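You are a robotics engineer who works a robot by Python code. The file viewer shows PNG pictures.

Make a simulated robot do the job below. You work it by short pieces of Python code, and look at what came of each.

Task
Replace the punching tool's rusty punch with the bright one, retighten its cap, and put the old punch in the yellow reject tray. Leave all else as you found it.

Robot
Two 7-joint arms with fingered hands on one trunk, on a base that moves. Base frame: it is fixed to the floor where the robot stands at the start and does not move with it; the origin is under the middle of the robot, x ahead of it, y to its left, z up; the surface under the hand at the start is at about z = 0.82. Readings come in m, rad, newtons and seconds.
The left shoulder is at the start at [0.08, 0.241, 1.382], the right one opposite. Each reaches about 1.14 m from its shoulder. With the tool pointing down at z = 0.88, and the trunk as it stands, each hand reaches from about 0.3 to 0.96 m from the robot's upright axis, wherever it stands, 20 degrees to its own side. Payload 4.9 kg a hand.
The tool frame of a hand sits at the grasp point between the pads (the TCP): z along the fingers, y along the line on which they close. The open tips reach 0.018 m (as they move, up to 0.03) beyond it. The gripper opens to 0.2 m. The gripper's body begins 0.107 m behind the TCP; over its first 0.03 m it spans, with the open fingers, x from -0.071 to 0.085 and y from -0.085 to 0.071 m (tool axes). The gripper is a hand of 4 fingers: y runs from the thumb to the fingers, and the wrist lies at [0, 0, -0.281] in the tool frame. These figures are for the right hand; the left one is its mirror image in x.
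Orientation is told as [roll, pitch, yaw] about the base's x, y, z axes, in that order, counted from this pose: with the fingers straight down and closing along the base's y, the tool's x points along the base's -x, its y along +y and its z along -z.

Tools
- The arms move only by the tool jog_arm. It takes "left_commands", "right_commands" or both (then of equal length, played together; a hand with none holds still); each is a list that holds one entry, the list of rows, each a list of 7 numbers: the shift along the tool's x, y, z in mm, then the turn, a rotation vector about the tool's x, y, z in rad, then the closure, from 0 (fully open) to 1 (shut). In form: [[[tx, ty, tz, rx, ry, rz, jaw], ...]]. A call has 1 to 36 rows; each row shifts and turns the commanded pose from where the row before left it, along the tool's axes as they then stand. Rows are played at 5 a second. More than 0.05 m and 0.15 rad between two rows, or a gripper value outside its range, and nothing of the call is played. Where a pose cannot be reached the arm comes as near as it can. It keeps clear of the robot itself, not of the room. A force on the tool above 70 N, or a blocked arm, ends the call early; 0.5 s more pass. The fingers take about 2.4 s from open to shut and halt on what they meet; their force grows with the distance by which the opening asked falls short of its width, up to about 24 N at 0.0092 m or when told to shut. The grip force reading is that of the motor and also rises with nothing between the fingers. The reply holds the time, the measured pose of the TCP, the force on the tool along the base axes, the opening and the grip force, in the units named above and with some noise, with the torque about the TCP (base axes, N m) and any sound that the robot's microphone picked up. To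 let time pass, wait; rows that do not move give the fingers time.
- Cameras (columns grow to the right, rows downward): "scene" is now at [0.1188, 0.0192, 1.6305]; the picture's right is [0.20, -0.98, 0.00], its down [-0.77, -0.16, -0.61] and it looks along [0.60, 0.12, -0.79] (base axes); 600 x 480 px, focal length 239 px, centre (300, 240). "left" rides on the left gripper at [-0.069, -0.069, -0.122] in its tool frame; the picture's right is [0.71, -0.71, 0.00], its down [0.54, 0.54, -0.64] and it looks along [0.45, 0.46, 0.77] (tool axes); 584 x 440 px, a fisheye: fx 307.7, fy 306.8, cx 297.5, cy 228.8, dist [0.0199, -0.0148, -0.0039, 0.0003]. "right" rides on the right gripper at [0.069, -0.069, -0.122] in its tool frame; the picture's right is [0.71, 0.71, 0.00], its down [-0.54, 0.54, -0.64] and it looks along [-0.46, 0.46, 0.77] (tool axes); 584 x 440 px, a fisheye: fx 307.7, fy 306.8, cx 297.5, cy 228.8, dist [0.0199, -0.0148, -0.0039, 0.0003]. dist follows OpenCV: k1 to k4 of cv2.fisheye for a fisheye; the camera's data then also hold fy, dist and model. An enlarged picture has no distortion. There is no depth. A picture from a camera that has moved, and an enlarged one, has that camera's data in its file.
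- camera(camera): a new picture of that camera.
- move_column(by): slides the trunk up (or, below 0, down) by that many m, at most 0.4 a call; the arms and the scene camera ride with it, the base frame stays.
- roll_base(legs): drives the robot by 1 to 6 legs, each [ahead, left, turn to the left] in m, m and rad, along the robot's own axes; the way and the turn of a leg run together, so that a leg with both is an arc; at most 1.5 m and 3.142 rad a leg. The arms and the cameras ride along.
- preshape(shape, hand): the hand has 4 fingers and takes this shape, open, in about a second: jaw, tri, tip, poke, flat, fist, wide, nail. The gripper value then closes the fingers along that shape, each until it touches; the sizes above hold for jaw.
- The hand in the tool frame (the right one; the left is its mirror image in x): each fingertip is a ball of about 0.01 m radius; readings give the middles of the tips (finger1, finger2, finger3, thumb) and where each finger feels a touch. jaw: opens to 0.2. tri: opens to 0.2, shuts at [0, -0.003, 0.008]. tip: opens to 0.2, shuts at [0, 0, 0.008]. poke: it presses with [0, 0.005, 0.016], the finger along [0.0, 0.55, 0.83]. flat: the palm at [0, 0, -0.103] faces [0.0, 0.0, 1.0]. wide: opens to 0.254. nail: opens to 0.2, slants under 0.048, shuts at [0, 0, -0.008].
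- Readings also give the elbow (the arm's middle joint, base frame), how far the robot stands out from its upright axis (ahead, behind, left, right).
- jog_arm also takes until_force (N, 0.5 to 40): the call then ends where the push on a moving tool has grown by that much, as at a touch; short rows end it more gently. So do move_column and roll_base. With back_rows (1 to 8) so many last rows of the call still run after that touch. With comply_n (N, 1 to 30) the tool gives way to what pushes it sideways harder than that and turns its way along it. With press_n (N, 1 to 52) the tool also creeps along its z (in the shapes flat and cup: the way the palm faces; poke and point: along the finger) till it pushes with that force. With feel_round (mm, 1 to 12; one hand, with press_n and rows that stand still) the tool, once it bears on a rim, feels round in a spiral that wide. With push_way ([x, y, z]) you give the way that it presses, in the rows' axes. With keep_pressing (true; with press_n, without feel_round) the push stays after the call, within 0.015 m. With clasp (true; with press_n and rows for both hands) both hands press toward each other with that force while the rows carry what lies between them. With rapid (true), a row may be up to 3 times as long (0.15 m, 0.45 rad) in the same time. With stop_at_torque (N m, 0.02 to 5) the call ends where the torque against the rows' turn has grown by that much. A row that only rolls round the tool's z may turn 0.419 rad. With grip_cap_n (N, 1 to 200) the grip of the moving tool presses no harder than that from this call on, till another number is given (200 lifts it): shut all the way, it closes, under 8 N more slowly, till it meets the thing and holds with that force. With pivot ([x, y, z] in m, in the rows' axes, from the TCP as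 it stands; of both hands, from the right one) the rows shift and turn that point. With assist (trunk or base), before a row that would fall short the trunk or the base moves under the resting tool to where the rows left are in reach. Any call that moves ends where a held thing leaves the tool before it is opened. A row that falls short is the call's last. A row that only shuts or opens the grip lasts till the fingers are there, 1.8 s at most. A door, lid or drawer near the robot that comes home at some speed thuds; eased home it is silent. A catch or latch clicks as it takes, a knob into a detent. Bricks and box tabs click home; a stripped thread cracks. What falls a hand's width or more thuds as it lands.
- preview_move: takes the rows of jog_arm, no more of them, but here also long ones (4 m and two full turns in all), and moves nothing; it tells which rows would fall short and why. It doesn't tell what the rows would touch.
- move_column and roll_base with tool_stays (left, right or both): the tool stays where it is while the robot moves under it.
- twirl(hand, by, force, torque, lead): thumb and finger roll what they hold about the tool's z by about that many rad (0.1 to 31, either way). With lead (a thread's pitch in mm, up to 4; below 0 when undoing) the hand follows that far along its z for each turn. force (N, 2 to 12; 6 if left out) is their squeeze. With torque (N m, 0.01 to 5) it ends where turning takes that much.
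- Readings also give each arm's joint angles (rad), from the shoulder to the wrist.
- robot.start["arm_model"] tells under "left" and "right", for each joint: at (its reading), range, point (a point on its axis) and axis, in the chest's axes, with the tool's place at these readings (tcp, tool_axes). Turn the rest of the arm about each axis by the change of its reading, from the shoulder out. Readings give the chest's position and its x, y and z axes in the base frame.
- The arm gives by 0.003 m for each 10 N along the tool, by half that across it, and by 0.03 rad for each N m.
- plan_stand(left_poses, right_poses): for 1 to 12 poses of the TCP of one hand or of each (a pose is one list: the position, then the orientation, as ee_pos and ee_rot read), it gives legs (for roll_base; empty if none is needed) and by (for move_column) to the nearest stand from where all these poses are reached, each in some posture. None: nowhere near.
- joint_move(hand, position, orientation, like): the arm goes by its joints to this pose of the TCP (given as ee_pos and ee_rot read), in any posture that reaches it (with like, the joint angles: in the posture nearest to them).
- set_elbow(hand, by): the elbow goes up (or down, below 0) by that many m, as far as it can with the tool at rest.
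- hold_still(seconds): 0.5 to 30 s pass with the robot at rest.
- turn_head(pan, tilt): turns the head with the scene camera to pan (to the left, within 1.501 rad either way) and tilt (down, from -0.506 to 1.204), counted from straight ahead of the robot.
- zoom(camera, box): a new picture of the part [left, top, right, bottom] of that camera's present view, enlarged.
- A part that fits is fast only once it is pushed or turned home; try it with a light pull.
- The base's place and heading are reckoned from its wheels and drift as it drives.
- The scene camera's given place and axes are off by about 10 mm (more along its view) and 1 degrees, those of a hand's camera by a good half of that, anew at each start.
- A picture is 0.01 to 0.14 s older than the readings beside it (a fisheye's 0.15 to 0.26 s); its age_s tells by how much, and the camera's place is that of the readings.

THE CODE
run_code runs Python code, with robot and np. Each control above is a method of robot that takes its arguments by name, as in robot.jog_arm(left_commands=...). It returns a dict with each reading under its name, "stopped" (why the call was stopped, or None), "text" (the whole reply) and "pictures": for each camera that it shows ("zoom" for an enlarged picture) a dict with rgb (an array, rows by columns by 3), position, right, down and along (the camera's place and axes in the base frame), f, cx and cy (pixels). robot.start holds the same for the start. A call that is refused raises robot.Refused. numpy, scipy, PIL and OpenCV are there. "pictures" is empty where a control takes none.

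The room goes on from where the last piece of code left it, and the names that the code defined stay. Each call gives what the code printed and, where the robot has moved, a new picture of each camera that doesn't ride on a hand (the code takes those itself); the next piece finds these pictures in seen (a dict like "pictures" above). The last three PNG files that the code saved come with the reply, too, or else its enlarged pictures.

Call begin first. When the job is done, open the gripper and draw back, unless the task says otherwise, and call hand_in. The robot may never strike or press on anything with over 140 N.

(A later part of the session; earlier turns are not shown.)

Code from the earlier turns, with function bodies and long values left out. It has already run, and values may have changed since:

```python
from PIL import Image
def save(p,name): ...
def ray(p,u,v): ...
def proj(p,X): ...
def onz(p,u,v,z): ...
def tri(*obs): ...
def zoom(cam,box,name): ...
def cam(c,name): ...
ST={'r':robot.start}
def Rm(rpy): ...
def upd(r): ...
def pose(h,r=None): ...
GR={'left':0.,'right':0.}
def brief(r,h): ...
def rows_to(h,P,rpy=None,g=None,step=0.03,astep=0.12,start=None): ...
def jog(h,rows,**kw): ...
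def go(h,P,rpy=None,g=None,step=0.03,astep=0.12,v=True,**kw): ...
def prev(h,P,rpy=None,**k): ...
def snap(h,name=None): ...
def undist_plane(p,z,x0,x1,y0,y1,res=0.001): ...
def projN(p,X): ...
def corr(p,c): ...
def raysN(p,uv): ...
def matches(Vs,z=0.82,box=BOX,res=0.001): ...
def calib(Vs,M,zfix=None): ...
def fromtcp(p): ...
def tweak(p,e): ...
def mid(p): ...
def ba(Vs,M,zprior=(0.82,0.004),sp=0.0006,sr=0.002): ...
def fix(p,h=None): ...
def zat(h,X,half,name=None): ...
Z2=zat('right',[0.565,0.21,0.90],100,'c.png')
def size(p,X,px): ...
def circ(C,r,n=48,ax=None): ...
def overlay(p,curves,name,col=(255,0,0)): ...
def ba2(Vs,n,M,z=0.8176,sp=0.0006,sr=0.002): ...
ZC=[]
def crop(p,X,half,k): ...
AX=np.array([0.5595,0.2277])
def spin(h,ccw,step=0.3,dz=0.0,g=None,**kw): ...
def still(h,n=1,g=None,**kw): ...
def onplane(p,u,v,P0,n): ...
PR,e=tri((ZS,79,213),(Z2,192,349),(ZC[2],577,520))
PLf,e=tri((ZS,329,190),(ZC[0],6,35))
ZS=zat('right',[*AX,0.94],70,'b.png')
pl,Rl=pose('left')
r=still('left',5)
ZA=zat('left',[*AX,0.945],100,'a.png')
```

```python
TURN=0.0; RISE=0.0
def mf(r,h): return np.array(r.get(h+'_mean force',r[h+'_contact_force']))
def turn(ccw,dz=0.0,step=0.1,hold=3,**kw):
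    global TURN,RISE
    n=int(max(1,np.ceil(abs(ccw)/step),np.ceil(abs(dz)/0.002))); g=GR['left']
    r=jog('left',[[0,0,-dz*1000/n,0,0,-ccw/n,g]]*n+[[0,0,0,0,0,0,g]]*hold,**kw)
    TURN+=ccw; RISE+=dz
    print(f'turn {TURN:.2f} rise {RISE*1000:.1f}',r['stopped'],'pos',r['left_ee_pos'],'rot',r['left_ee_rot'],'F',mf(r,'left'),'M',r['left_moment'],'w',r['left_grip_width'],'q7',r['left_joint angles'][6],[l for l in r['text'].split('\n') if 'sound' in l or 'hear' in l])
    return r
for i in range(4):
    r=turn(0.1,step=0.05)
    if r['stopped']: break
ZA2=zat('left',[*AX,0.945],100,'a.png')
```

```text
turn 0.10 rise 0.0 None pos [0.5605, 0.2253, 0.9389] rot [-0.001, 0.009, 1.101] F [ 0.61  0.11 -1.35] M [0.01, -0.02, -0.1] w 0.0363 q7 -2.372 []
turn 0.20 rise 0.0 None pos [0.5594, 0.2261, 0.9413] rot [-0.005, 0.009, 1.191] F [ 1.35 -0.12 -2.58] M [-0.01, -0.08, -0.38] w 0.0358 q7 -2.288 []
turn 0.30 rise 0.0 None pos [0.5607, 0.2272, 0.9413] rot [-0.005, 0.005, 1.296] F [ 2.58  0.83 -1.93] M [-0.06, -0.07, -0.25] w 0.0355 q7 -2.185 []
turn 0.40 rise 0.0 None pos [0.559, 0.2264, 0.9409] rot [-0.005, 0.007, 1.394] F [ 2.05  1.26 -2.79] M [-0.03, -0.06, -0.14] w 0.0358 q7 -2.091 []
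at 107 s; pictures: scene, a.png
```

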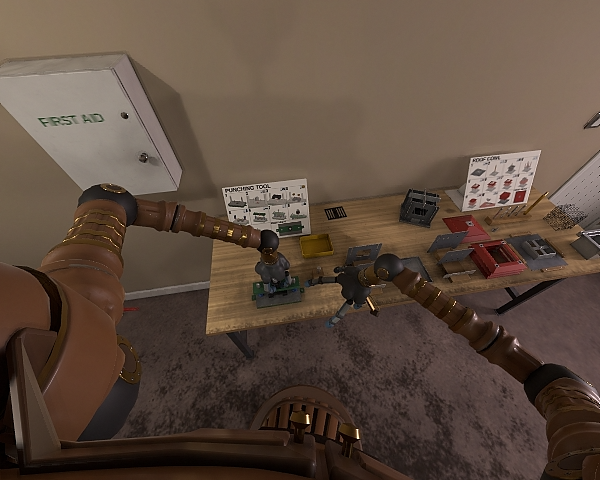

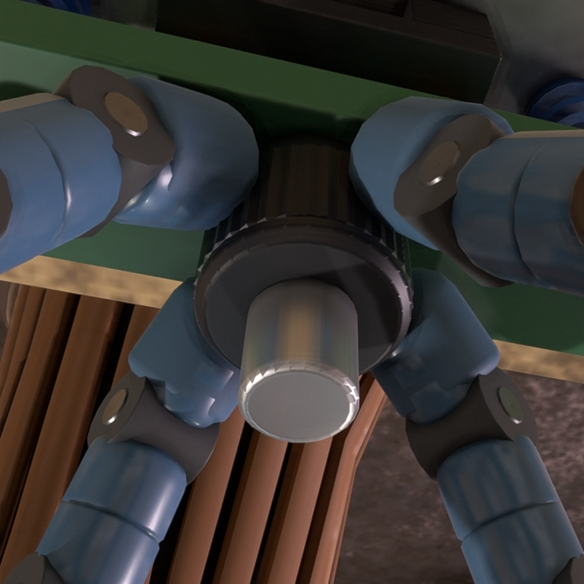

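```python
for i in range(5):
    r=turn(0.5,step=0.125,hold=4)
    if r['stopped'] or np.linalg.norm(mf(r,'left'))>10: break
ZA2=zat('left',[*AX,0.945],100,'a.png')
ZS2=zat('right',[*AX,0.94],70,'b.png')
```

```text
turn 0.90 rise 0.0 None pos [0.5592, 0.2265, 0.941] rot [-0.002, 0.005, 1.896] F [ 2.53  0.97 -1.13] M [0.01, -0.06, -0.01] w 0.0355 q7 -1.644 []
turn 1.40 rise 0.0 None pos [0.5594, 0.2261, 0.9411] rot [0.001, 0.004, 2.401] F [ 2.47  1.55 -0.52] M [0.07, -0.1, -0.04] w 0.0355 q7 -1.19 []
turn 1.90 rise 0.0 None pos [0.56, 0.2265, 0.9414] rot [0.004, 0.0, 2.899] F [ 2.68  0.67 -1.18] M [0.04, -0.08, -0.01] w 0.0355 q7 -0.757 []
turn 2.40 rise 0.0 None pos [0.5597, 0.2265, 0.9419] rot [0.001, 0.0, -2.881] F [ 2.34  1.83 -0.82] M [0.04, -0.09, -0.06] w 0.0352 q7 -0.319 []
turn 2.90 rise 0.0 None pos [0.5582, 0.2272, 0.9396] rot [0.004, -0.004, -2.382] F [ 2.16  2.45 -0.5 ] M [0.15, -0.05, -0.01] w 0.0353 q7 0.105 []
at 115 s; pictures: scene, a.png, b.png
```

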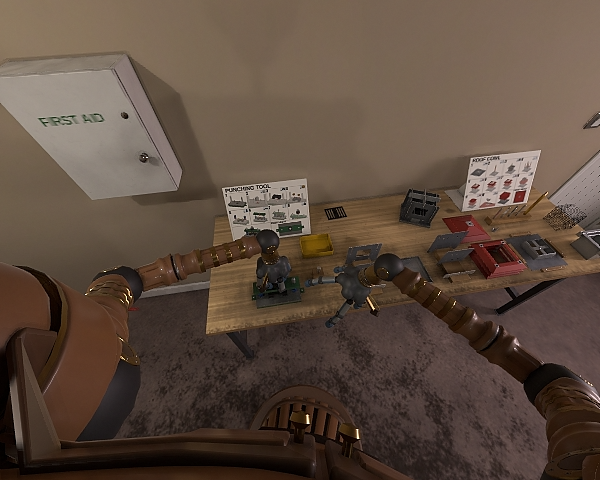

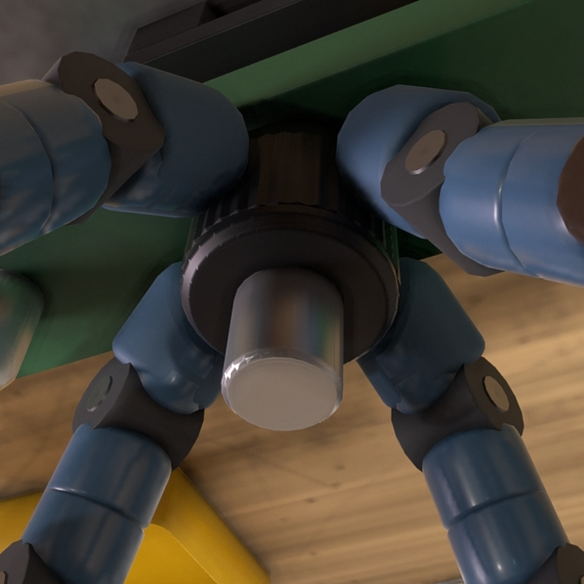

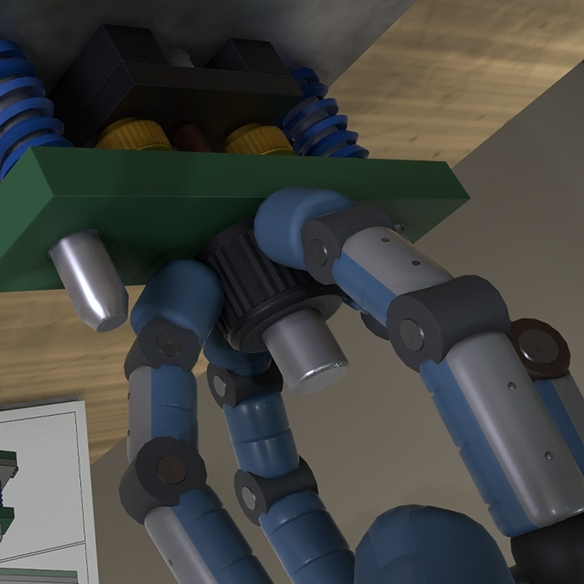

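```python
def shift(h,d,g=None,step=0.01,hold=0,v=True,**kw):
    p,R=pose(h); d=np.array(d,float); n=int(max(1,np.ceil(np.linalg.norm(d)/step))); g=GR[h] if g is None else g
    t=R.T@d/n*1000
    r=jog(h,[[*map(float,t),0,0,0,g]]*n+[[0,0,0,0,0,0,g]]*hold,**kw)
    if v: print(h,r['stopped'],'pos',r[h+'_ee_pos'],'rot',r[h+'_ee_rot'],'F',mf(r,h),'M',r[h+'_moment'],'w',r[h+'_grip_width'],'gf',r[h+'_grip_force'])
    return r
shift('left',[0.001,0.0008,0],hold=4)
for i in range(5):
    r=turn(0.5,dz=0.00015,step=0.125,hold=4)
    if r['stopped'] or np.linalg.norm(mf(r,'left'))>10: break
print(r['text'])
ZA2=zat('left',[*AX,0.945],100,'a.png')
ZS2=zat('right',[*AX,0.94],70,'b.png')
```

```text
left None pos [0.5586, 0.2276, 0.9393] rot [0.006, -0.009, -2.384] F [ 0.44  0.85 -1.11] M [0.06, 0.0, 0.0] w 0.0353 gf 16.7
turn 3.40 rise 0.1 None pos [0.5604, 0.2279, 0.9405] rot [0.0, -0.006, -1.885] F [-0.45  0.08 -1.23] M [0.03, -0.05, -0.01] w 0.0345 q7 0.511 []
turn 3.90 rise 0.3 None pos [0.5604, 0.2277, 0.9405] rot [-0.004, -0.005, -1.381] F [-0.43  0.01 -1.08] M [0.03, 0.01, -0.03] w 0.0351 q7 0.916 []
turn 4.40 rise 0.5 None pos [0.5592, 0.2264, 0.9408] rot [-0.009, -0.002, -0.884] F [-0.65 -0.01 -1.52] M [0.01, 0.08, -0.05] w 0.0347 q7 1.299 []
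turn 4.90 rise 0.6 None pos [0.5595, 0.226, 0.9407] rot [-0.005, -0.002, -0.381] F [-1.88  0.13 -1.49] M [0.02, 0.04, 0.0] w 0.0351 q7 1.674 []
turn 5.40 rise 0.7 None pos [0.5595, 0.2265, 0.9409] rot [-0.002, 0.005, 0.113] F [-1.66 -0.89 -1.19] M [-0.04, 0.04, -0.02] w 0.0351 q7 2.044 []
clock: 125.1
left_ee_pos: [0.5595, 0.2265, 0.9409]
left_ee_rot: [-0.002, 0.005, 0.113]
left_contact_force: [-0.8, -2.0, -1.5]
left_mean force: [-1.66, -0.89, -1.19]
left_moment: [-0.04, 0.04, -0.02]
left_grip_width: 0.0351
left_grip_force: 24.3
left_shape: jaw
left_fingertips: [[-0.026, -0.0004, 0.0076], [0.0013, 0.0259, 0.007], [0.026, -0.0005, 0.0073], [0.0002, -0.0247, 0.0071]]
left_touch: [[-0.0188, -0.0009, 0.007], [-0.0005, 0.0194, 0.0069], [0.0192, 0.0005, 0.0072], [-0.0009, -0.0187, 0.008]]
left_joint angles: [1.206, 0.316, -1.485, 1.808, 0.328, -1.824, 2.044]
left_elbow: [0.1696, 0.359, 1.1601]
right_ee_pos: [0.5222, -0.019, 1.0007]
right_ee_rot: [0.503, 0.0, -0.007]
right_contact_force: [0.6, -0.1, 0.3]
right_mean force: [-0.15, -0.05, 0.24]
right_moment: [-0.04, -0.03, -0.07]
right_grip_width: 0.1999
right_grip_force: 0.3
right_shape: jaw
right_fingertips: [[0.1096, -0.0001, 0.008], [0.0003, 0.109, 0.0085], [-0.1085, 0.0001, 0.0081], [-0.0001, -0.1098, 0.008]]
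right_joint angles: [1.044, 0.794, -1.885, 1.937, 1.023, -1.192, -0.609]
right_elbow: [0.2698, -0.4878, 1.2619]
left joints allow a turn about the tool's z of: [6.109, -1.047]
trunk travel left (down, up): [-0.6, 0.24]
robot x, y, heading: [-0.0012, 0.0022, 0.001]
stands out: [0.662, 0.3, 0.437, 0.576]
chest position: [0.0056, -0.001, 1.5816]
chest axes: [[1.0, 0.0, -0.0037], [0.0, 1.0, 0.0001], [0.0037, -0.0001, 1.0]]
head pan, tilt: [0.197, 0.906]
at 125 s; pictures: scene, a.png, b.png
```

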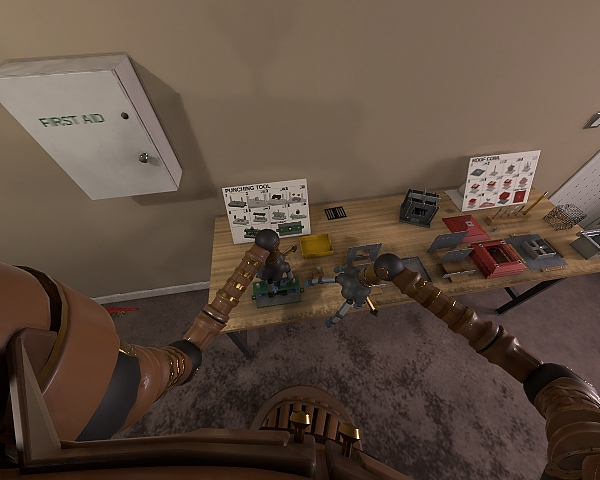

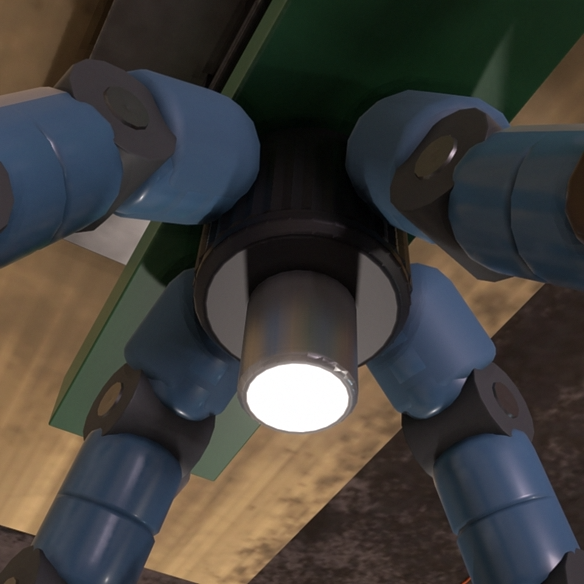

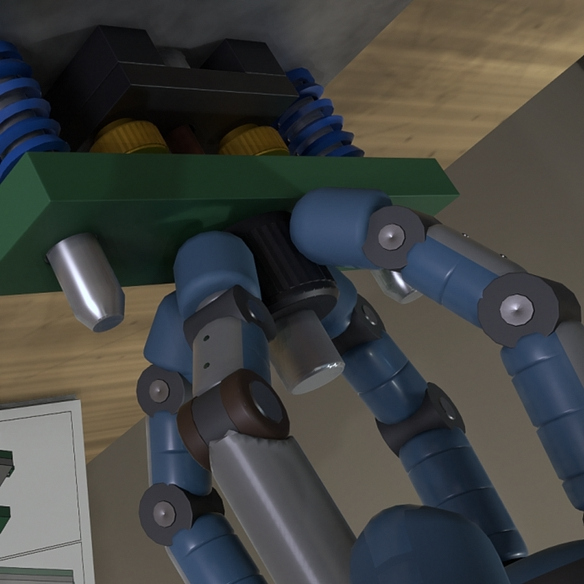

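```python
def zfix(h,box,name=None):
    z=robot.zoom(camera=h,box=box)['pictures']['zoom']
    if name: save(z,name)
    return fix(z,h)
BX=[320,165,440,285]
A0=zfix('right',BX)
r=turn(0,dz=0.002,hold=4)
r=turn(0,dz=0.002,hold=4)
A1=zfix('right',BX)
Image.fromarray((255*(np.hstack([A0['rgb'],A1['rgb']])/255.)**0.7).astype(np.uint8)).save('a.png')
```

```text
turn 5.40 rise 2.8 None pos [0.5599, 0.2263, 0.9429] rot [-0.002, 0.005, 0.113] F [-2.31 -0.37 -6.52] M [0.0, 0.04, -0.03] w 0.0351 q7 2.046 []
turn 5.40 rise 4.8 None pos [0.5613, 0.2272, 0.9451] rot [-0.002, 0.005, 0.113] F [-0.44  0.03 -7.53] M [-0.01, 0.02, 0.03] w 0.0351 q7 2.047 []
at 127 s; pictures: scene, a.png
```

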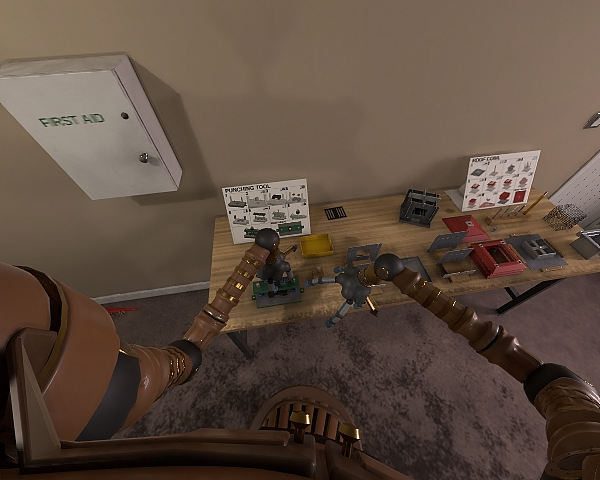

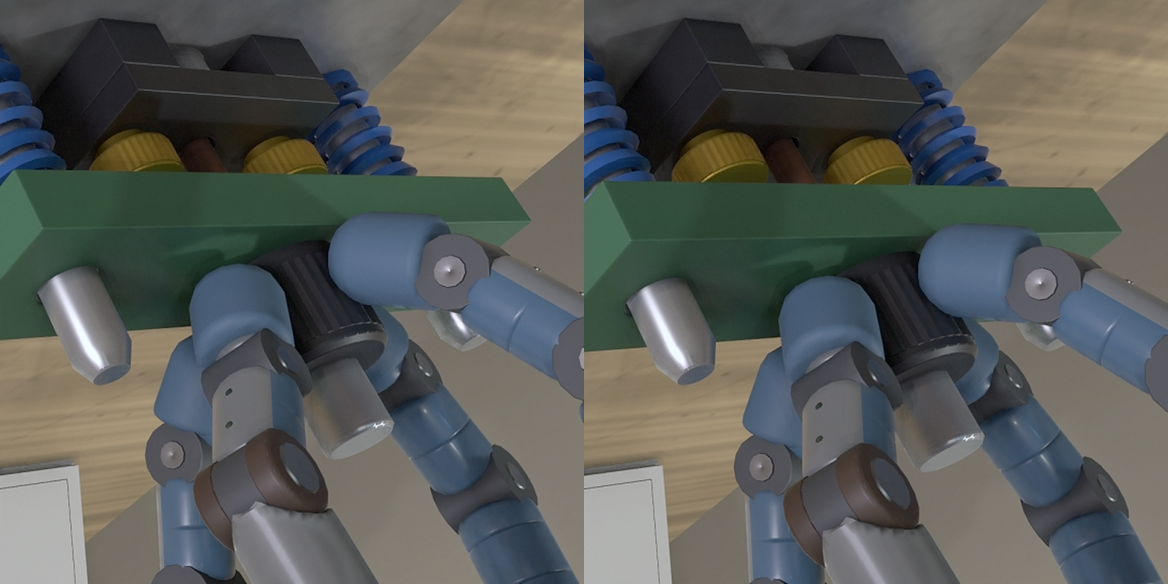

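```python
r=turn(0,dz=-0.004,hold=4)
still('left',4,g=0.70)
shift('left',[0,0,0.02])
spin('left',-4.4,step=0.3)
shift('left',[0,0,-0.0195],step=0.006,until_force=6)
r=still('left',3); print(r['left_elbow'])
ZA=zat('left',[*AX,0.945],100,'a.png')
pl,Rl=pose('left')
overlay(ZA,[circ(pl+Rl[:,2]*(pl[2]-0.971),0.010),circ(pl+Rl[:,2]*(pl[2]-0.949),0.02)],'a.png');
A1=zfix('right',BX,'b.png')
```

```text
turn 5.40 rise 0.7 None pos [0.5612, 0.2255, 0.942] rot [0.0, 0.005, 0.113] F [-2.03  0.16 -7.09] M [0.02, 0.05, 0.04] w 0.0351 q7 2.046 []
left t 131.7 stop None pos [0.5607, 0.2272, 0.9395] rot [-0.002, 0.003, 0.113] F [0.7, 0.4, -0.3] M [0.0, -0.03, 0.0] w 0.0602 gf 0.0 q [1.208, 0.311, -1.484, 1.805, 0.321, -1.819, 2.039]
left None pos [0.5598, 0.2264, 0.9613] rot [-0.002, 0.003, 0.113] F [ 0.1 -0.1  0.5] M [0.0, 0.03, -0.03] w 0.0602 gf 0.1
left t 136.0 stop None pos [0.5599, 0.2277, 0.9609] rot [0.007, 0.004, 1.99] F [0.1, 0.0, 0.7] M [0.05, 0.01, 0.0] w 0.0602 gf 0.0 q [0.888, 1.288, -2.149, 1.848, 1.098, -1.124, -1.569]
left None pos [0.5598, 0.2265, 0.9423] rot [0.006, 0.004, 1.995] F [-0.7 -0.2 -0.1] M [-0.03, -0.02, 0.04] w 0.0602 gf 0.1
left t 137.9 stop None pos [0.5597, 0.2264, 0.9424] rot [0.006, 0.004, 1.995] F [-0.6, 0.0, -0.6] M [-0.01, 0.02, 0.02] w 0.0602 gf 0.1 q [0.881, 1.26, -2.162, 1.812, 1.079, -1.107, -1.574]
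[0.3725, 0.5387, 1.4255]
at 138 s; pictures: scene, a.png, b.png
```

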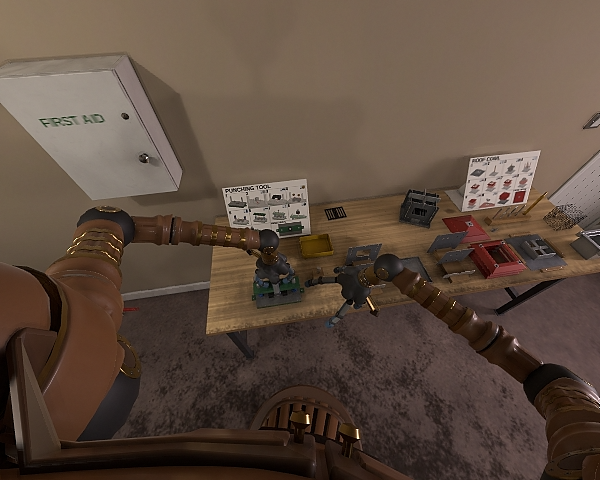

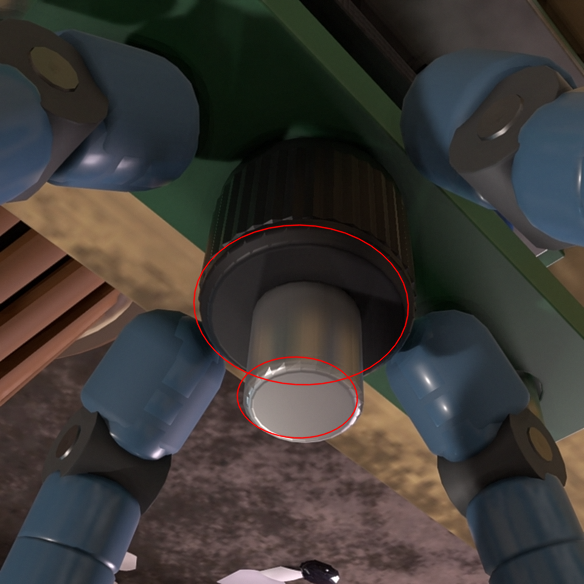

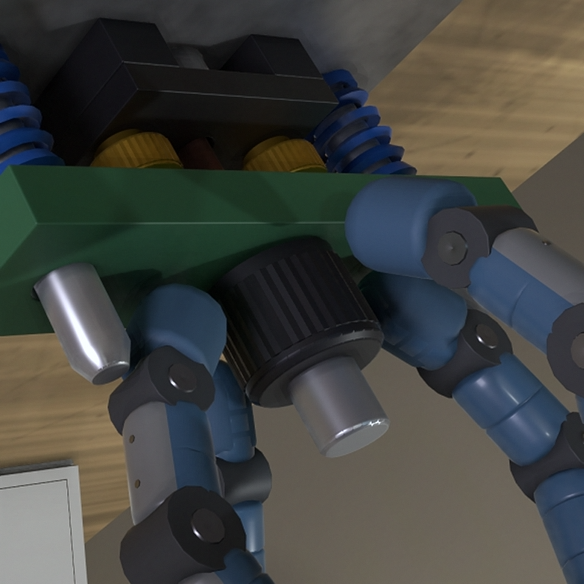

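```python
still('left',1,g=0.78); r=still('left',5,g=0.92); RISE=0.0
r=turn(0,dz=0.0005,hold=4)
for i in range(7):
    F=mf(r,'left')[2]
    dz=0.0002+(0.0004 if F>-3 else 0)
    r=turn(0.45,dz=dz,step=0.15,hold=4)
    if r['stopped'] or np.linalg.norm(mf(r,'left'))>10: break
A1=zfix('right',BX,'b.png')
```

```text
left t 139.2 stop None pos [0.5599, 0.2264, 0.9423] rot [0.006, 0.004, 1.995] F [0.3, -0.9, 0.6] M [0.04, 0.02, 0.0] w 0.0447 gf 0.0 q [0.881, 1.26, -2.162, 1.812, 1.079, -1.107, -1.574]
left t 141.0 stop None pos [0.5606, 0.2282, 0.9412] rot [0.004, 0.004, 1.997] F [-0.7, 2.6, -0.6] M [0.03, 0.0, 0.05] w 0.0358 gf 23.4 q [0.883, 1.258, -2.164, 1.812, 1.077, -1.107, -1.573]
turn 5.40 rise 0.5 None pos [0.5606, 0.2282, 0.9412] rot [0.004, 0.004, 1.997] F [ 0.42  2.58 -0.17] M [0.0, -0.01, 0.04] w 0.036 q7 -1.574 []
turn 5.85 rise 1.1 None pos [0.5578, 0.2277, 0.9419] rot [0.008, 0.002, 2.449] F [-0.8   2.05 -0.19] M [-0.01, -0.02, -0.04] w 0.0361 q7 -1.176 []
turn 6.30 rise 1.7 None pos [0.5585, 0.2274, 0.9415] rot [0.009, -0.004, 2.898] F [-4.7   1.13 -0.68] M [-0.01, 0.03, -0.03] w 0.0365 q7 -0.777 []
turn 6.75 rise 2.3 None pos [0.5582, 0.225, 0.9405] rot [0.006, -0.007, -2.937] F [-4.02 -0.65 -0.52] M [-0.01, 0.03, -0.03] w 0.0361 q7 -0.391 []
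turn 7.20 rise 2.9 None pos [0.5602, 0.2244, 0.9413] rot [0.0, -0.014, -2.486] F [-4.03 -2.8  -1.17] M [-0.03, 0.11, -0.05] w 0.0362 q7 -0.009 []
turn 7.65 rise 3.5 None pos [0.5595, 0.2251, 0.9422] rot [-0.002, -0.007, -2.033] F [-2.94 -3.   -1.04] M [-0.03, 0.13, -0.05] w 0.0361 q7 0.367 []
turn 8.10 rise 4.1 None pos [0.5605, 0.2259, 0.9445] rot [-0.003, -0.003, -1.584] F [ 0.1  -3.84 -3.46] M [0.02, 0.06, -0.03] w 0.0359 q7 0.733 []
turn 8.55 rise 4.3 None pos [0.56, 0.2256, 0.9424] rot [-0.006, -0.002, -1.134] F [ 1.59 -5.19 -1.66] M [-0.02, 0.03, -0.04] w 0.0355 q7 1.082 []
at 154 s; pictures: scene, b.png
```

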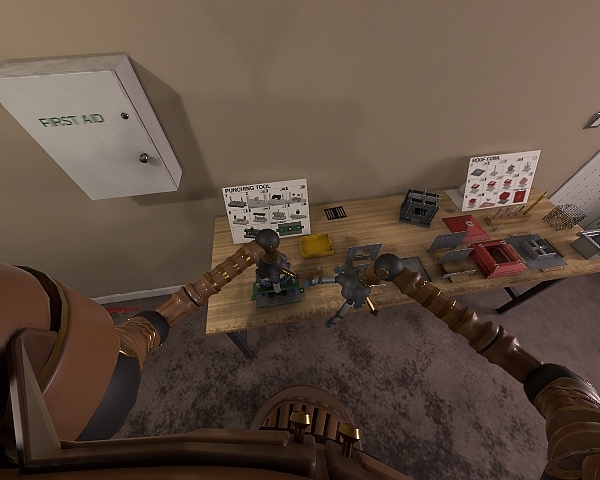

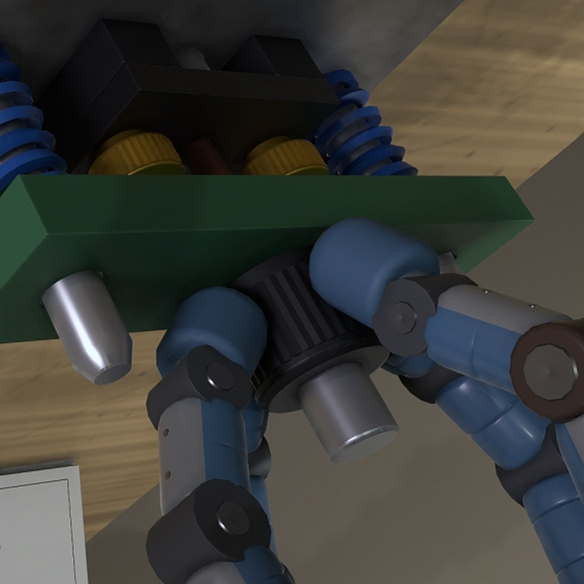

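```python
shift('left',[0.0004,-0.0012,0],hold=4)
A0=zfix('right',BX)
r=turn(0,dz=0.003,hold=5)
A1=zfix('right',BX)
print(r['text'])
Image.fromarray((255*(np.hstack([A0['rgb'],A1['rgb']])/255.)**0.7).astype(np.uint8)).save('a.png')
```

```text
left None pos [0.5597, 0.2254, 0.9424] rot [-0.006, -0.002, -1.132] F [ 1.32 -3.9  -1.56] M [-0.02, 0.02, -0.03] w 0.0355 gf 23.9
turn 8.55 rise 7.3 None pos [0.5599, 0.2249, 0.9452] rot [-0.006, 0.0, -1.132] F [ 0.92 -3.39 -9.03] M [-0.03, 0.02, -0.03] w 0.0354 q7 1.086 []
clock: 157.3
left_ee_pos: [0.5599, 0.2249, 0.9452]
left_ee_rot: [-0.006, 0.0, -1.132]
left_contact_force: [0.4, -3.4, -9.5]
left_mean force: [0.92, -3.39, -9.03]
left_moment: [-0.03, 0.02, -0.03]
left_grip_width: 0.0354
left_grip_force: 23.6
left_shape: jaw
left_fingertips: [[-0.0237, 0.0006, 0.0065], [-0.0012, 0.0261, 0.0069], [0.029, 0.0002, 0.0072], [0.0004, -0.0251, 0.0081]]
left_touch: [[-0.0165, 0.0006, 0.007], [0.0008, 0.0197, 0.0072], [0.0236, 0.0003, 0.0067], [0.0024, -0.0191, 0.008]]
left_joint angles: [1.182, 0.607, -1.716, 1.819, 0.609, -1.691, 1.086]
left_elbow: [0.2151, 0.457, 1.2119]
right_ee_pos: [0.5219, -0.0204, 1.0004]
right_ee_rot: [0.504, 0.0, -0.005]
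right_contact_force: [0.0, -0.3, 0.2]
right_mean force: [0.22, 0.25, 0.09]
right_moment: [-0.04, 0.01, -0.02]
right_grip_width: 0.1999
right_grip_force: 0.0
right_shape: jaw
right_fingertips: [[0.1096, -0.0001, 0.008], [0.0003, 0.109, 0.0085], [-0.1085, 0.0001, 0.0081], [-0.0001, -0.1098, 0.008]]
right_joint angles: [1.044, 0.794, -1.887, 1.939, 1.023, -1.192, -0.609]
right_elbow: [0.2708, -0.4863, 1.2589]
left joints allow a turn about the tool's z of: [4.712, -2.443]
trunk travel left (down, up): [-0.6, 0.24]
robot x, y, heading: [-0.0012, 0.0022, 0.001]
stands out: [0.642, 0.3, 0.548, 0.576]
chest position: [0.007, -0.0012, 1.5839]
chest axes: [[1.0, 0.0, -0.0042], [0.0, 1.0, 0.0], [0.0042, 0.0, 1.0]]
head pan, tilt: [0.197, 0.906]
at 157 s; pictures: scene, a.png
```

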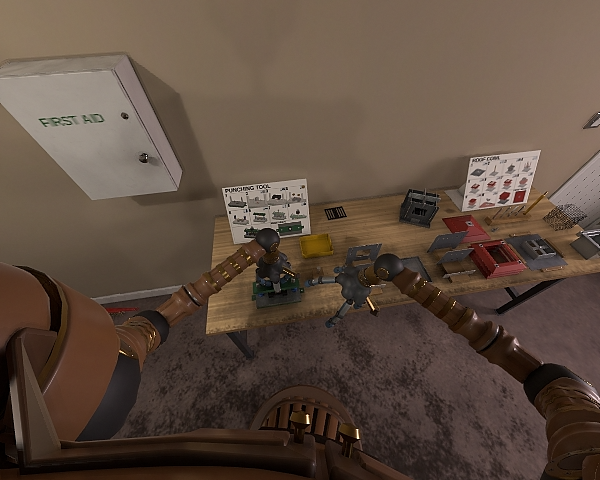

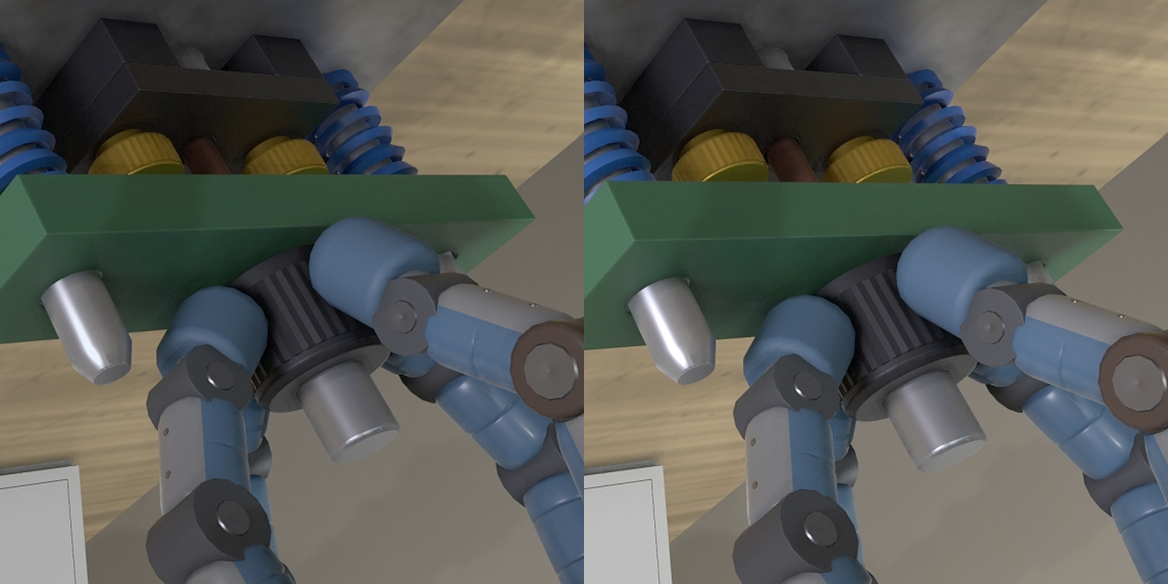

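```python
r=turn(0,dz=-0.0035,hold=4)
still('left',4,g=0.70)
shift('left',[0,0,0.02])
spin('left',-3.1,step=0.3)
def mpose(h,n=3):
    P=[];A=[]
    for i in range(n):
        r=upd(robot.hold_still(seconds=0.7)); P.append(r[h+'_ee_pos']); A.append(r[h+'_ee_rot'])
    return np.mean(P,0),np.mean(A,0)
r=go('left',[*AX,0.944],[0,0,ST['r']['left_ee_rot'][2]],step=0.006,until_force=6)
print(mpose('left'))
still('left',1,g=0.78); r=still('left',5,g=0.835); RISE=0.0
print(r['left_fingertips'],r.get('left_touch'),mf(r,'left'))
ZA=zat('left',[*AX,0.945],100,'a.png')
A1=zfix('right',BX,'b.png')
```

```text
turn 8.55 rise 3.8 None pos [0.5605, 0.2246, 0.9438] rot [-0.006, -0.002, -1.132] F [ 0.36 -2.86 -4.84] M [-0.03, -0.03, 0.02] w 0.0354 q7 1.084 []
left t 161.1 stop None pos [0.5606, 0.2246, 0.9439] rot [-0.006, -0.002, -1.132] F [-0.3, -0.1, 0.3] M [-0.02, 0.0, -0.01] w 0.0597 gf 0.2 q [1.183, 0.606, -1.716, 1.813, 0.607, -1.686, 1.082]
left None pos [0.5596, 0.2256, 0.9642] rot [-0.006, -0.004, -1.132] F [-0.1 -0.4  0.2] M [0.01, -0.02, -0.01] w 0.0597 gf 0.1
left t 164.7 stop None pos [0.5592, 0.2257, 0.9643] rot [0.001, 0.005, 2.046] F [-0.1, -0.6, -0.7] M [0.02, -0.02, 0.0] w 0.0597 gf 0.1 q [0.908, 1.264, -2.119, 1.859, 1.082, -1.164, -1.527]
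left t 166.0 stop None pos [0.5608, 0.2298, 0.9447] rot [0.003, -0.004, 2.044] F [0.4, 0.0, 0.0] M [0.0, 0.0, -0.01] w 0.0597 gf 0.1 q [0.901, 1.239, -2.136, 1.817, 1.066, -1.148, -1.543]
(array([0.5607, 0.23  , 0.9448]), array([ 0.003 , -0.0037,  2.045 ]))
left t 169.2 stop None pos [0.5605, 0.2293, 0.9449] rot [0.002, -0.003, 2.045] F [0.0, -1.8, -0.2] M [-0.02, -0.02, 0.02] w 0.0434 gf 0.0 q [0.901, 1.239, -2.136, 1.819, 1.066, -1.148, -1.541]
left t 171.1 stop None pos [0.5605, 0.2285, 0.9445] rot [0.005, -0.003, 2.044] F [-3.5, 0.8, -3.1] M [-0.03, 0.03, -0.03] w 0.0427 gf 23.6 q [0.899, 1.237, -2.136, 1.815, 1.068, -1.148, -1.543]
[[-0.0249, -0.0002, 0.0044], [-0.0011, 0.0269, 0.0059], [0.0276, -0.0001, 0.0062], [0.0003, -0.0264, 0.0057]] [[-0.0186, 0.0, 0.0052], [0.0008, 0.0214, 0.0057], [0.0211, 0.0008, 0.0062], [0.0029, -0.0183, 0.0061]] [-0.85 -0.76 -0.25]
at 171 s; pictures: scene, a.png, b.png
```

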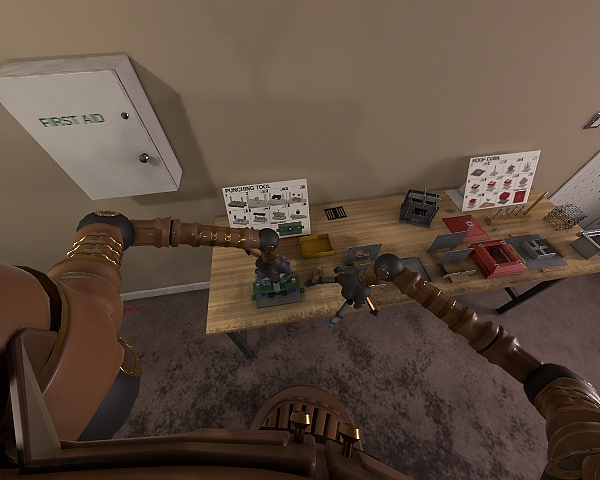

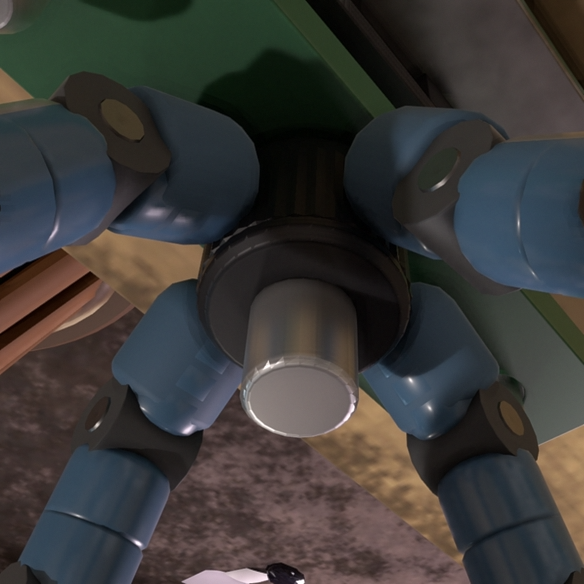

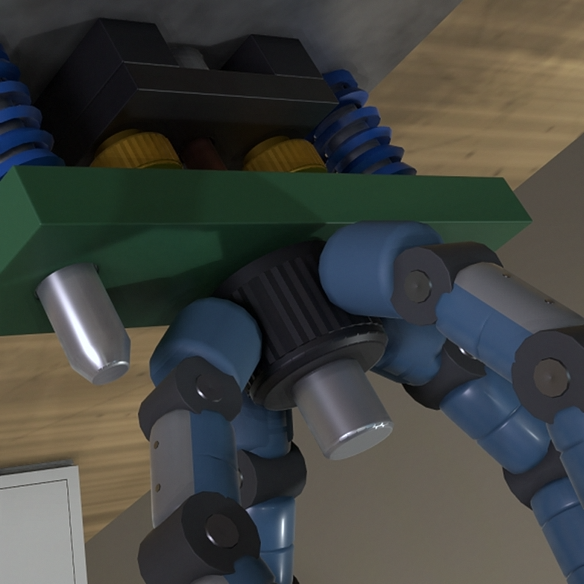

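```python
r=turn(0,dz=0.002,hold=4)
for i in range(7):
    r=turn(0.5,dz=0.0004,step=0.17,hold=4)
    print('   ',np.round(np.array(r['left_fingertips'])[:,:2].sum(0)/2,4), r['left_grip_force'])
    if r['stopped'] or np.linalg.norm(mf(r,'left'))>13: break
A1=zfix('right',BX,'b.png')
```

```text
turn 8.55 rise 2.0 None pos [0.5603, 0.228, 0.9444] rot [0.003, -0.003, 2.044] F [-1.36  0.24 -4.67] M [0.0, 0.03, 0.0] w 0.0424 q7 -1.539 []
turn 9.05 rise 2.4 None pos [0.5603, 0.227, 0.9466] rot [0.002, -0.003, 2.55] F [-3.36  0.37 -3.83] M [0.02, 0.06, -0.06] w 0.0418 q7 -1.087 []
    [0.0011 0.0003] 23.7
turn 9.55 rise 2.8 None pos [0.5599, 0.2268, 0.9468] rot [0.002, -0.008, 3.049] F [-3.82 -0.59 -3.67] M [0.02, 0.12, -0.08] w 0.0417 q7 -0.658 []
    [0.0019 0.0002] 22.1
turn 10.05 rise 3.2 None pos [0.56, 0.2267, 0.9462] rot [0.0, -0.009, -2.734] F [-4.88 -1.46 -3.12] M [-0.01, 0.19, -0.01] w 0.0413 q7 -0.227 []
    [0.0019 0.0002] 22.1
turn 10.55 rise 3.6 None pos [0.561, 0.2263, 0.9467] rot [-0.002, -0.005, -2.23] F [-3.79 -2.04 -3.9 ] M [-0.02, 0.12, -0.02] w 0.0416 q7 0.195 []
    [0.0019 0.0002] 22.4
turn 11.05 rise 4.0 None pos [0.5601, 0.2274, 0.9464] rot [-0.007, -0.005, -1.737] F [-3.77 -1.91 -7.06] M [-0.06, 0.14, -0.03] w 0.0413 q7 0.599 []
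    [ 0.0008 -0.    ] 21.6
turn 11.55 rise 4.4 None pos [0.5616, 0.228, 0.9472] rot [-0.005, -0.004, -1.237] F [-1.54 -2.9  -7.02] M [-0.06, 0.04, -0.01] w 0.0417 q7 0.99 []
    [0.0002 0.0001] 22.6
turn 12.05 rise 4.8 None pos [0.5607, 0.2269, 0.9471] rot [-0.003, 0.002, -0.737] F [-0.46 -1.62 -7.39] M [-0.02, 0.03, -0.05] w 0.0419 q7 1.368 []
    [0.0002 0.0001] 22.4
at 183 s; pictures: scene, b.png
```

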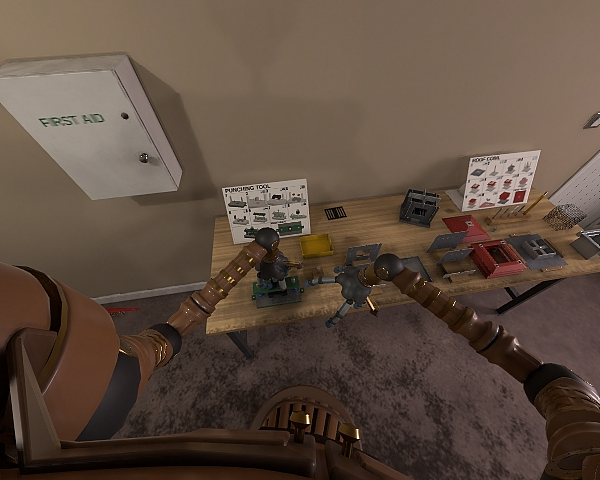

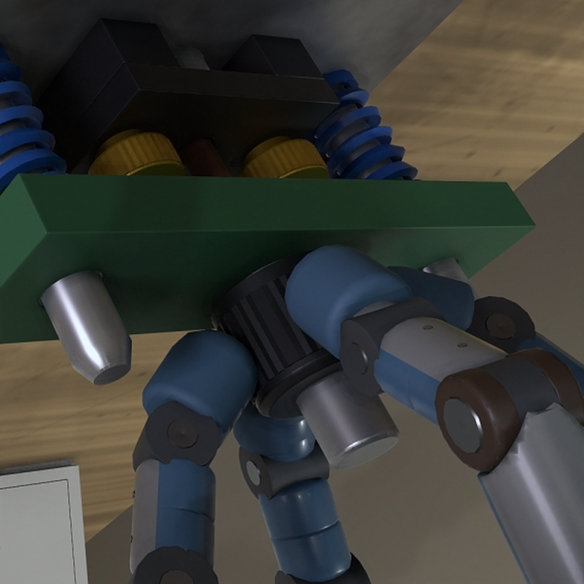

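```python
for i in range(3):
    r=turn(0.45,dz=0.0001,step=0.15,hold=4)
    print('   ',np.round(np.array(r['left_fingertips'])[:,:2].sum(0)/2,4), r['left_grip_force'])
    if r['stopped'] or np.linalg.norm(mf(r,'left'))>13: break
print(r['left_elbow'],r['left_joint angles'])
A1=zfix('right',BX,'b.png')
```

```text
turn 12.50 rise 4.9 None pos [0.5618, 0.2274, 0.948] rot [-0.004, 0.004, -0.29] F [-1.16 -0.5  -7.22] M [0.01, 0.03, -0.03] w 0.0416 q7 1.7 []
    [0.0009 0.0001] 22.4
turn 12.95 rise 5.0 None pos [0.5619, 0.2276, 0.9476] rot [-0.003, 0.005, 0.161] F [-0.38  0.06 -7.5 ] M [0.0, 0.0, -0.02] w 0.0417 q7 2.047 []
    [0.0009 0.0001] 22.0
turn 13.40 rise 5.1 None pos [0.5601, 0.2272, 0.947] rot [0.004, 0.003, 0.609] F [ 0.04  0.   -7.57] M [0.01, -0.02, -0.01] w 0.0417 q7 2.416 []
    [0.0004 0.0002] 21.7
[0.1596, 0.3117, 1.1503] [1.108, 0.204, -1.29, 1.822, 0.206, -1.874, 2.416]
at 188 s; pictures: scene, b.png
```

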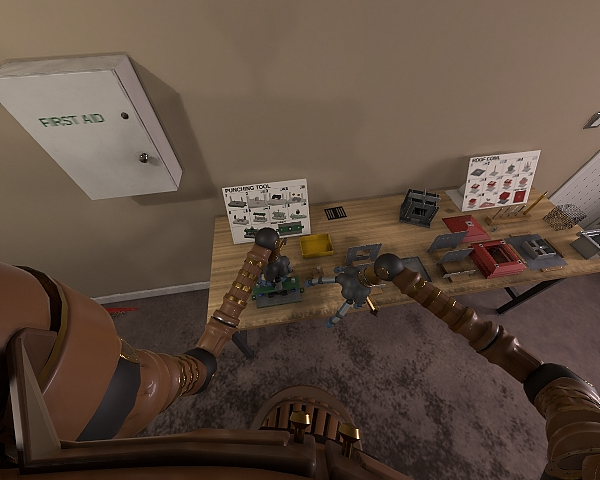

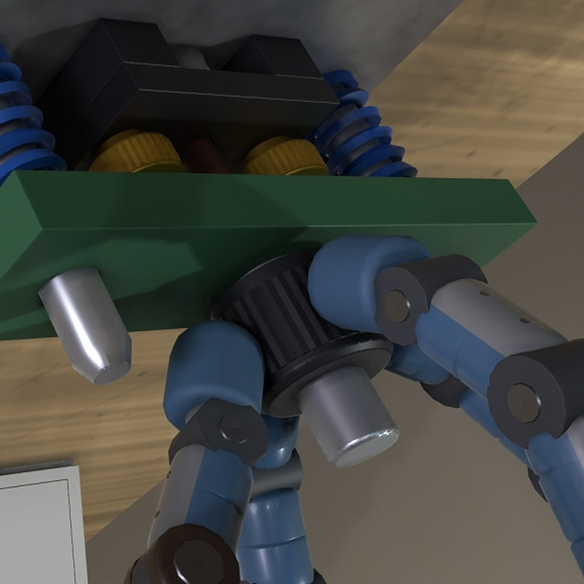

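```python
r=turn(0,dz=-0.002,hold=4)
still('left',4,g=0.70)
shift('left',[0,0,0.02])
spin('left',-4.85,step=0.3)
r=go('left',[*AX,0.9455],[0,0,ST['r']['left_ee_rot'][2]],step=0.006,until_force=6)
A0=zfix('right',BX,'a.png')
still('left',1,g=0.78); r=still('left',5,g=0.835); RISE=0.0
print(r['left_fingertips'],mf(r,'left'))
r=turn(0,dz=0.0025,hold=4)
hung=False
for i in range(9):
    F=mf(r,'left')[2]
    r=turn(0.5,dz=0.0002 if F<-5 else 0.0005,step=0.17,hold=4)
    F=mf(r,'left')[2]
    if F<-5: hung=True
    if r['stopped'] or np.linalg.norm(mf(r,'left'))>13 or (hung and F>-2.2): break
print(r['left_fingertips'])
A1=zfix('right',BX,'b.png')
```

```text
turn 13.40 rise 3.1 None pos [0.562, 0.2268, 0.9464] rot [0.002, 0.004, 0.606] F [-0.07 -0.64 -6.57] M [-0.02, -0.01, -0.02] w 0.042 q7 2.414 []
left t 191.8 stop None pos [0.5611, 0.228, 0.9457] rot [0.004, 0.003, 0.608] F [-0.4, 1.0, 0.3] M [0.0, 0.02, 0.03] w 0.0599 gf 0.1 q [1.11, 0.202, -1.288, 1.815, 0.202, -1.868, 2.412]
left None pos [0.5602, 0.2287, 0.9678] rot [0.004, 0.003, 0.608] F [ 0.6 -0.6 -0.1] M [0.0, 0.0, 0.03] w 0.0599 gf 0.0
left t 197.3 stop None pos [0.5623, 0.2269, 0.9685] rot [0.0, -0.004, 2.042] F [-0.4, 0.2, -0.3] M [0.0, 0.03, 0.01] w 0.0599 gf 0.1 q [0.916, 1.251, -2.105, 1.861, 1.073, -1.19, -1.536]
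left t 198.6 stop None pos [0.5587, 0.2276, 0.9447] rot [0.004, 0.004, 2.043] F [-0.3, 0.2, -0.6] M [0.01, 0.0, -0.02] w 0.0599 gf 0.0 q [0.918, 1.218, -2.128, 1.824, 1.051, -1.159, -1.552]
left t 199.7 stop None pos [0.5591, 0.2278, 0.9449] rot [0.002, 0.004, 2.043] F [1.5, -0.2, -0.3] M [-0.03, 0.0, -0.01] w 0.0456 gf 6.5 q [0.918, 1.22, -2.128, 1.826, 1.049, -1.159, -1.552]
left t 201.9 stop None pos [0.5586, 0.228, 0.9444] rot [0.002, 0.004, 2.042] F [1.4, 0.1, 0.3] M [0.0, -0.05, -0.04] w 0.0435 gf 24.0 q [0.92, 1.22, -2.129, 1.827, 1.045, -1.159, -1.55]
[[-0.0252, -0.0004, 0.0052], [-0.0006, 0.0244, 0.0046], [0.0277, 0.001, 0.0063], [-0.0004, -0.0277, 0.0069]] [1.39 0.26 0.19]
turn 13.40 rise 2.5 None pos [0.5569, 0.2282, 0.9448] rot [0.004, 0.007, 2.042] F [ 0.73 -0.77 -2.07] M [-0.03, 0.01, 0.0] w 0.0435 q7 -1.552 []
turn 13.90 rise 3.0 None pos [0.5586, 0.2265, 0.9443] rot [0.007, 0.002, 2.543] F [ 1.1  -0.99 -1.01] M [-0.02, -0.03, -0.06] w 0.0435 q7 -1.107 []
turn 14.40 rise 3.5 None pos [0.5595, 0.2268, 0.9462] rot [0.01, -0.001, 3.045] F [ 1.1  -3.64 -7.37] M [-0.05, 0.03, -0.07] w 0.0435 q7 -0.674 []
turn 14.90 rise 3.7 None pos [0.5599, 0.2265, 0.9466] rot [0.006, -0.006, -2.735] F [ 2.1  -4.72 -7.14] M [-0.09, -0.06, -0.05] w 0.0442 q7 -0.243 []
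turn 15.40 rise 3.9 None pos [0.5592, 0.2259, 0.9468] rot [0.008, -0.007, -2.235] F [ 4.79 -5.61 -7.46] M [-0.08, -0.12, -0.04] w 0.0431 q7 0.169 []
turn 15.90 rise 4.1 None pos [0.5596, 0.2259, 0.9471] rot [0.008, -0.006, -1.737] F [ 4.75 -5.98 -7.59] M [-0.04, -0.07, -0.01] w 0.0423 q7 0.572 []
turn 16.40 rise 4.3 None pos [0.5601, 0.2266, 0.9471] rot [0.001, -0.01, -1.237] F [ 6.11 -3.5  -6.97] M [0.01, -0.12, -0.06] w 0.043 q7 0.958 []
turn 16.90 rise 4.5 None pos [0.5595, 0.2272, 0.9469] rot [-0.002, -0.005, -0.732] F [ 5.16 -3.06 -7.43] M [-0.08, -0.1, -0.01] w 0.0427 q7 1.337 []
turn 17.40 rise 4.7 None pos [0.5587, 0.2275, 0.9467] rot [-0.009, -0.003, -0.235] F [ 4.17 -2.48 -7.14] M [-0.08, -0.07, -0.03] w 0.0421 q7 1.695 []
turn 17.90 rise 4.9 None pos [0.5586, 0.2276, 0.9468] rot [-0.004, 0.001, 0.265] F [ 2.28 -0.56 -7.54] M [-0.02, -0.06, -0.01] w 0.043 q7 2.093 []
[[-0.0257, -0.0003, 0.0048], [-0.0001, 0.0259, 0.0063], [0.0271, -0.0002, 0.0062], [0.0002, -0.0273, 0.0061]]
at 219 s; pictures: scene, a.png, b.png
```

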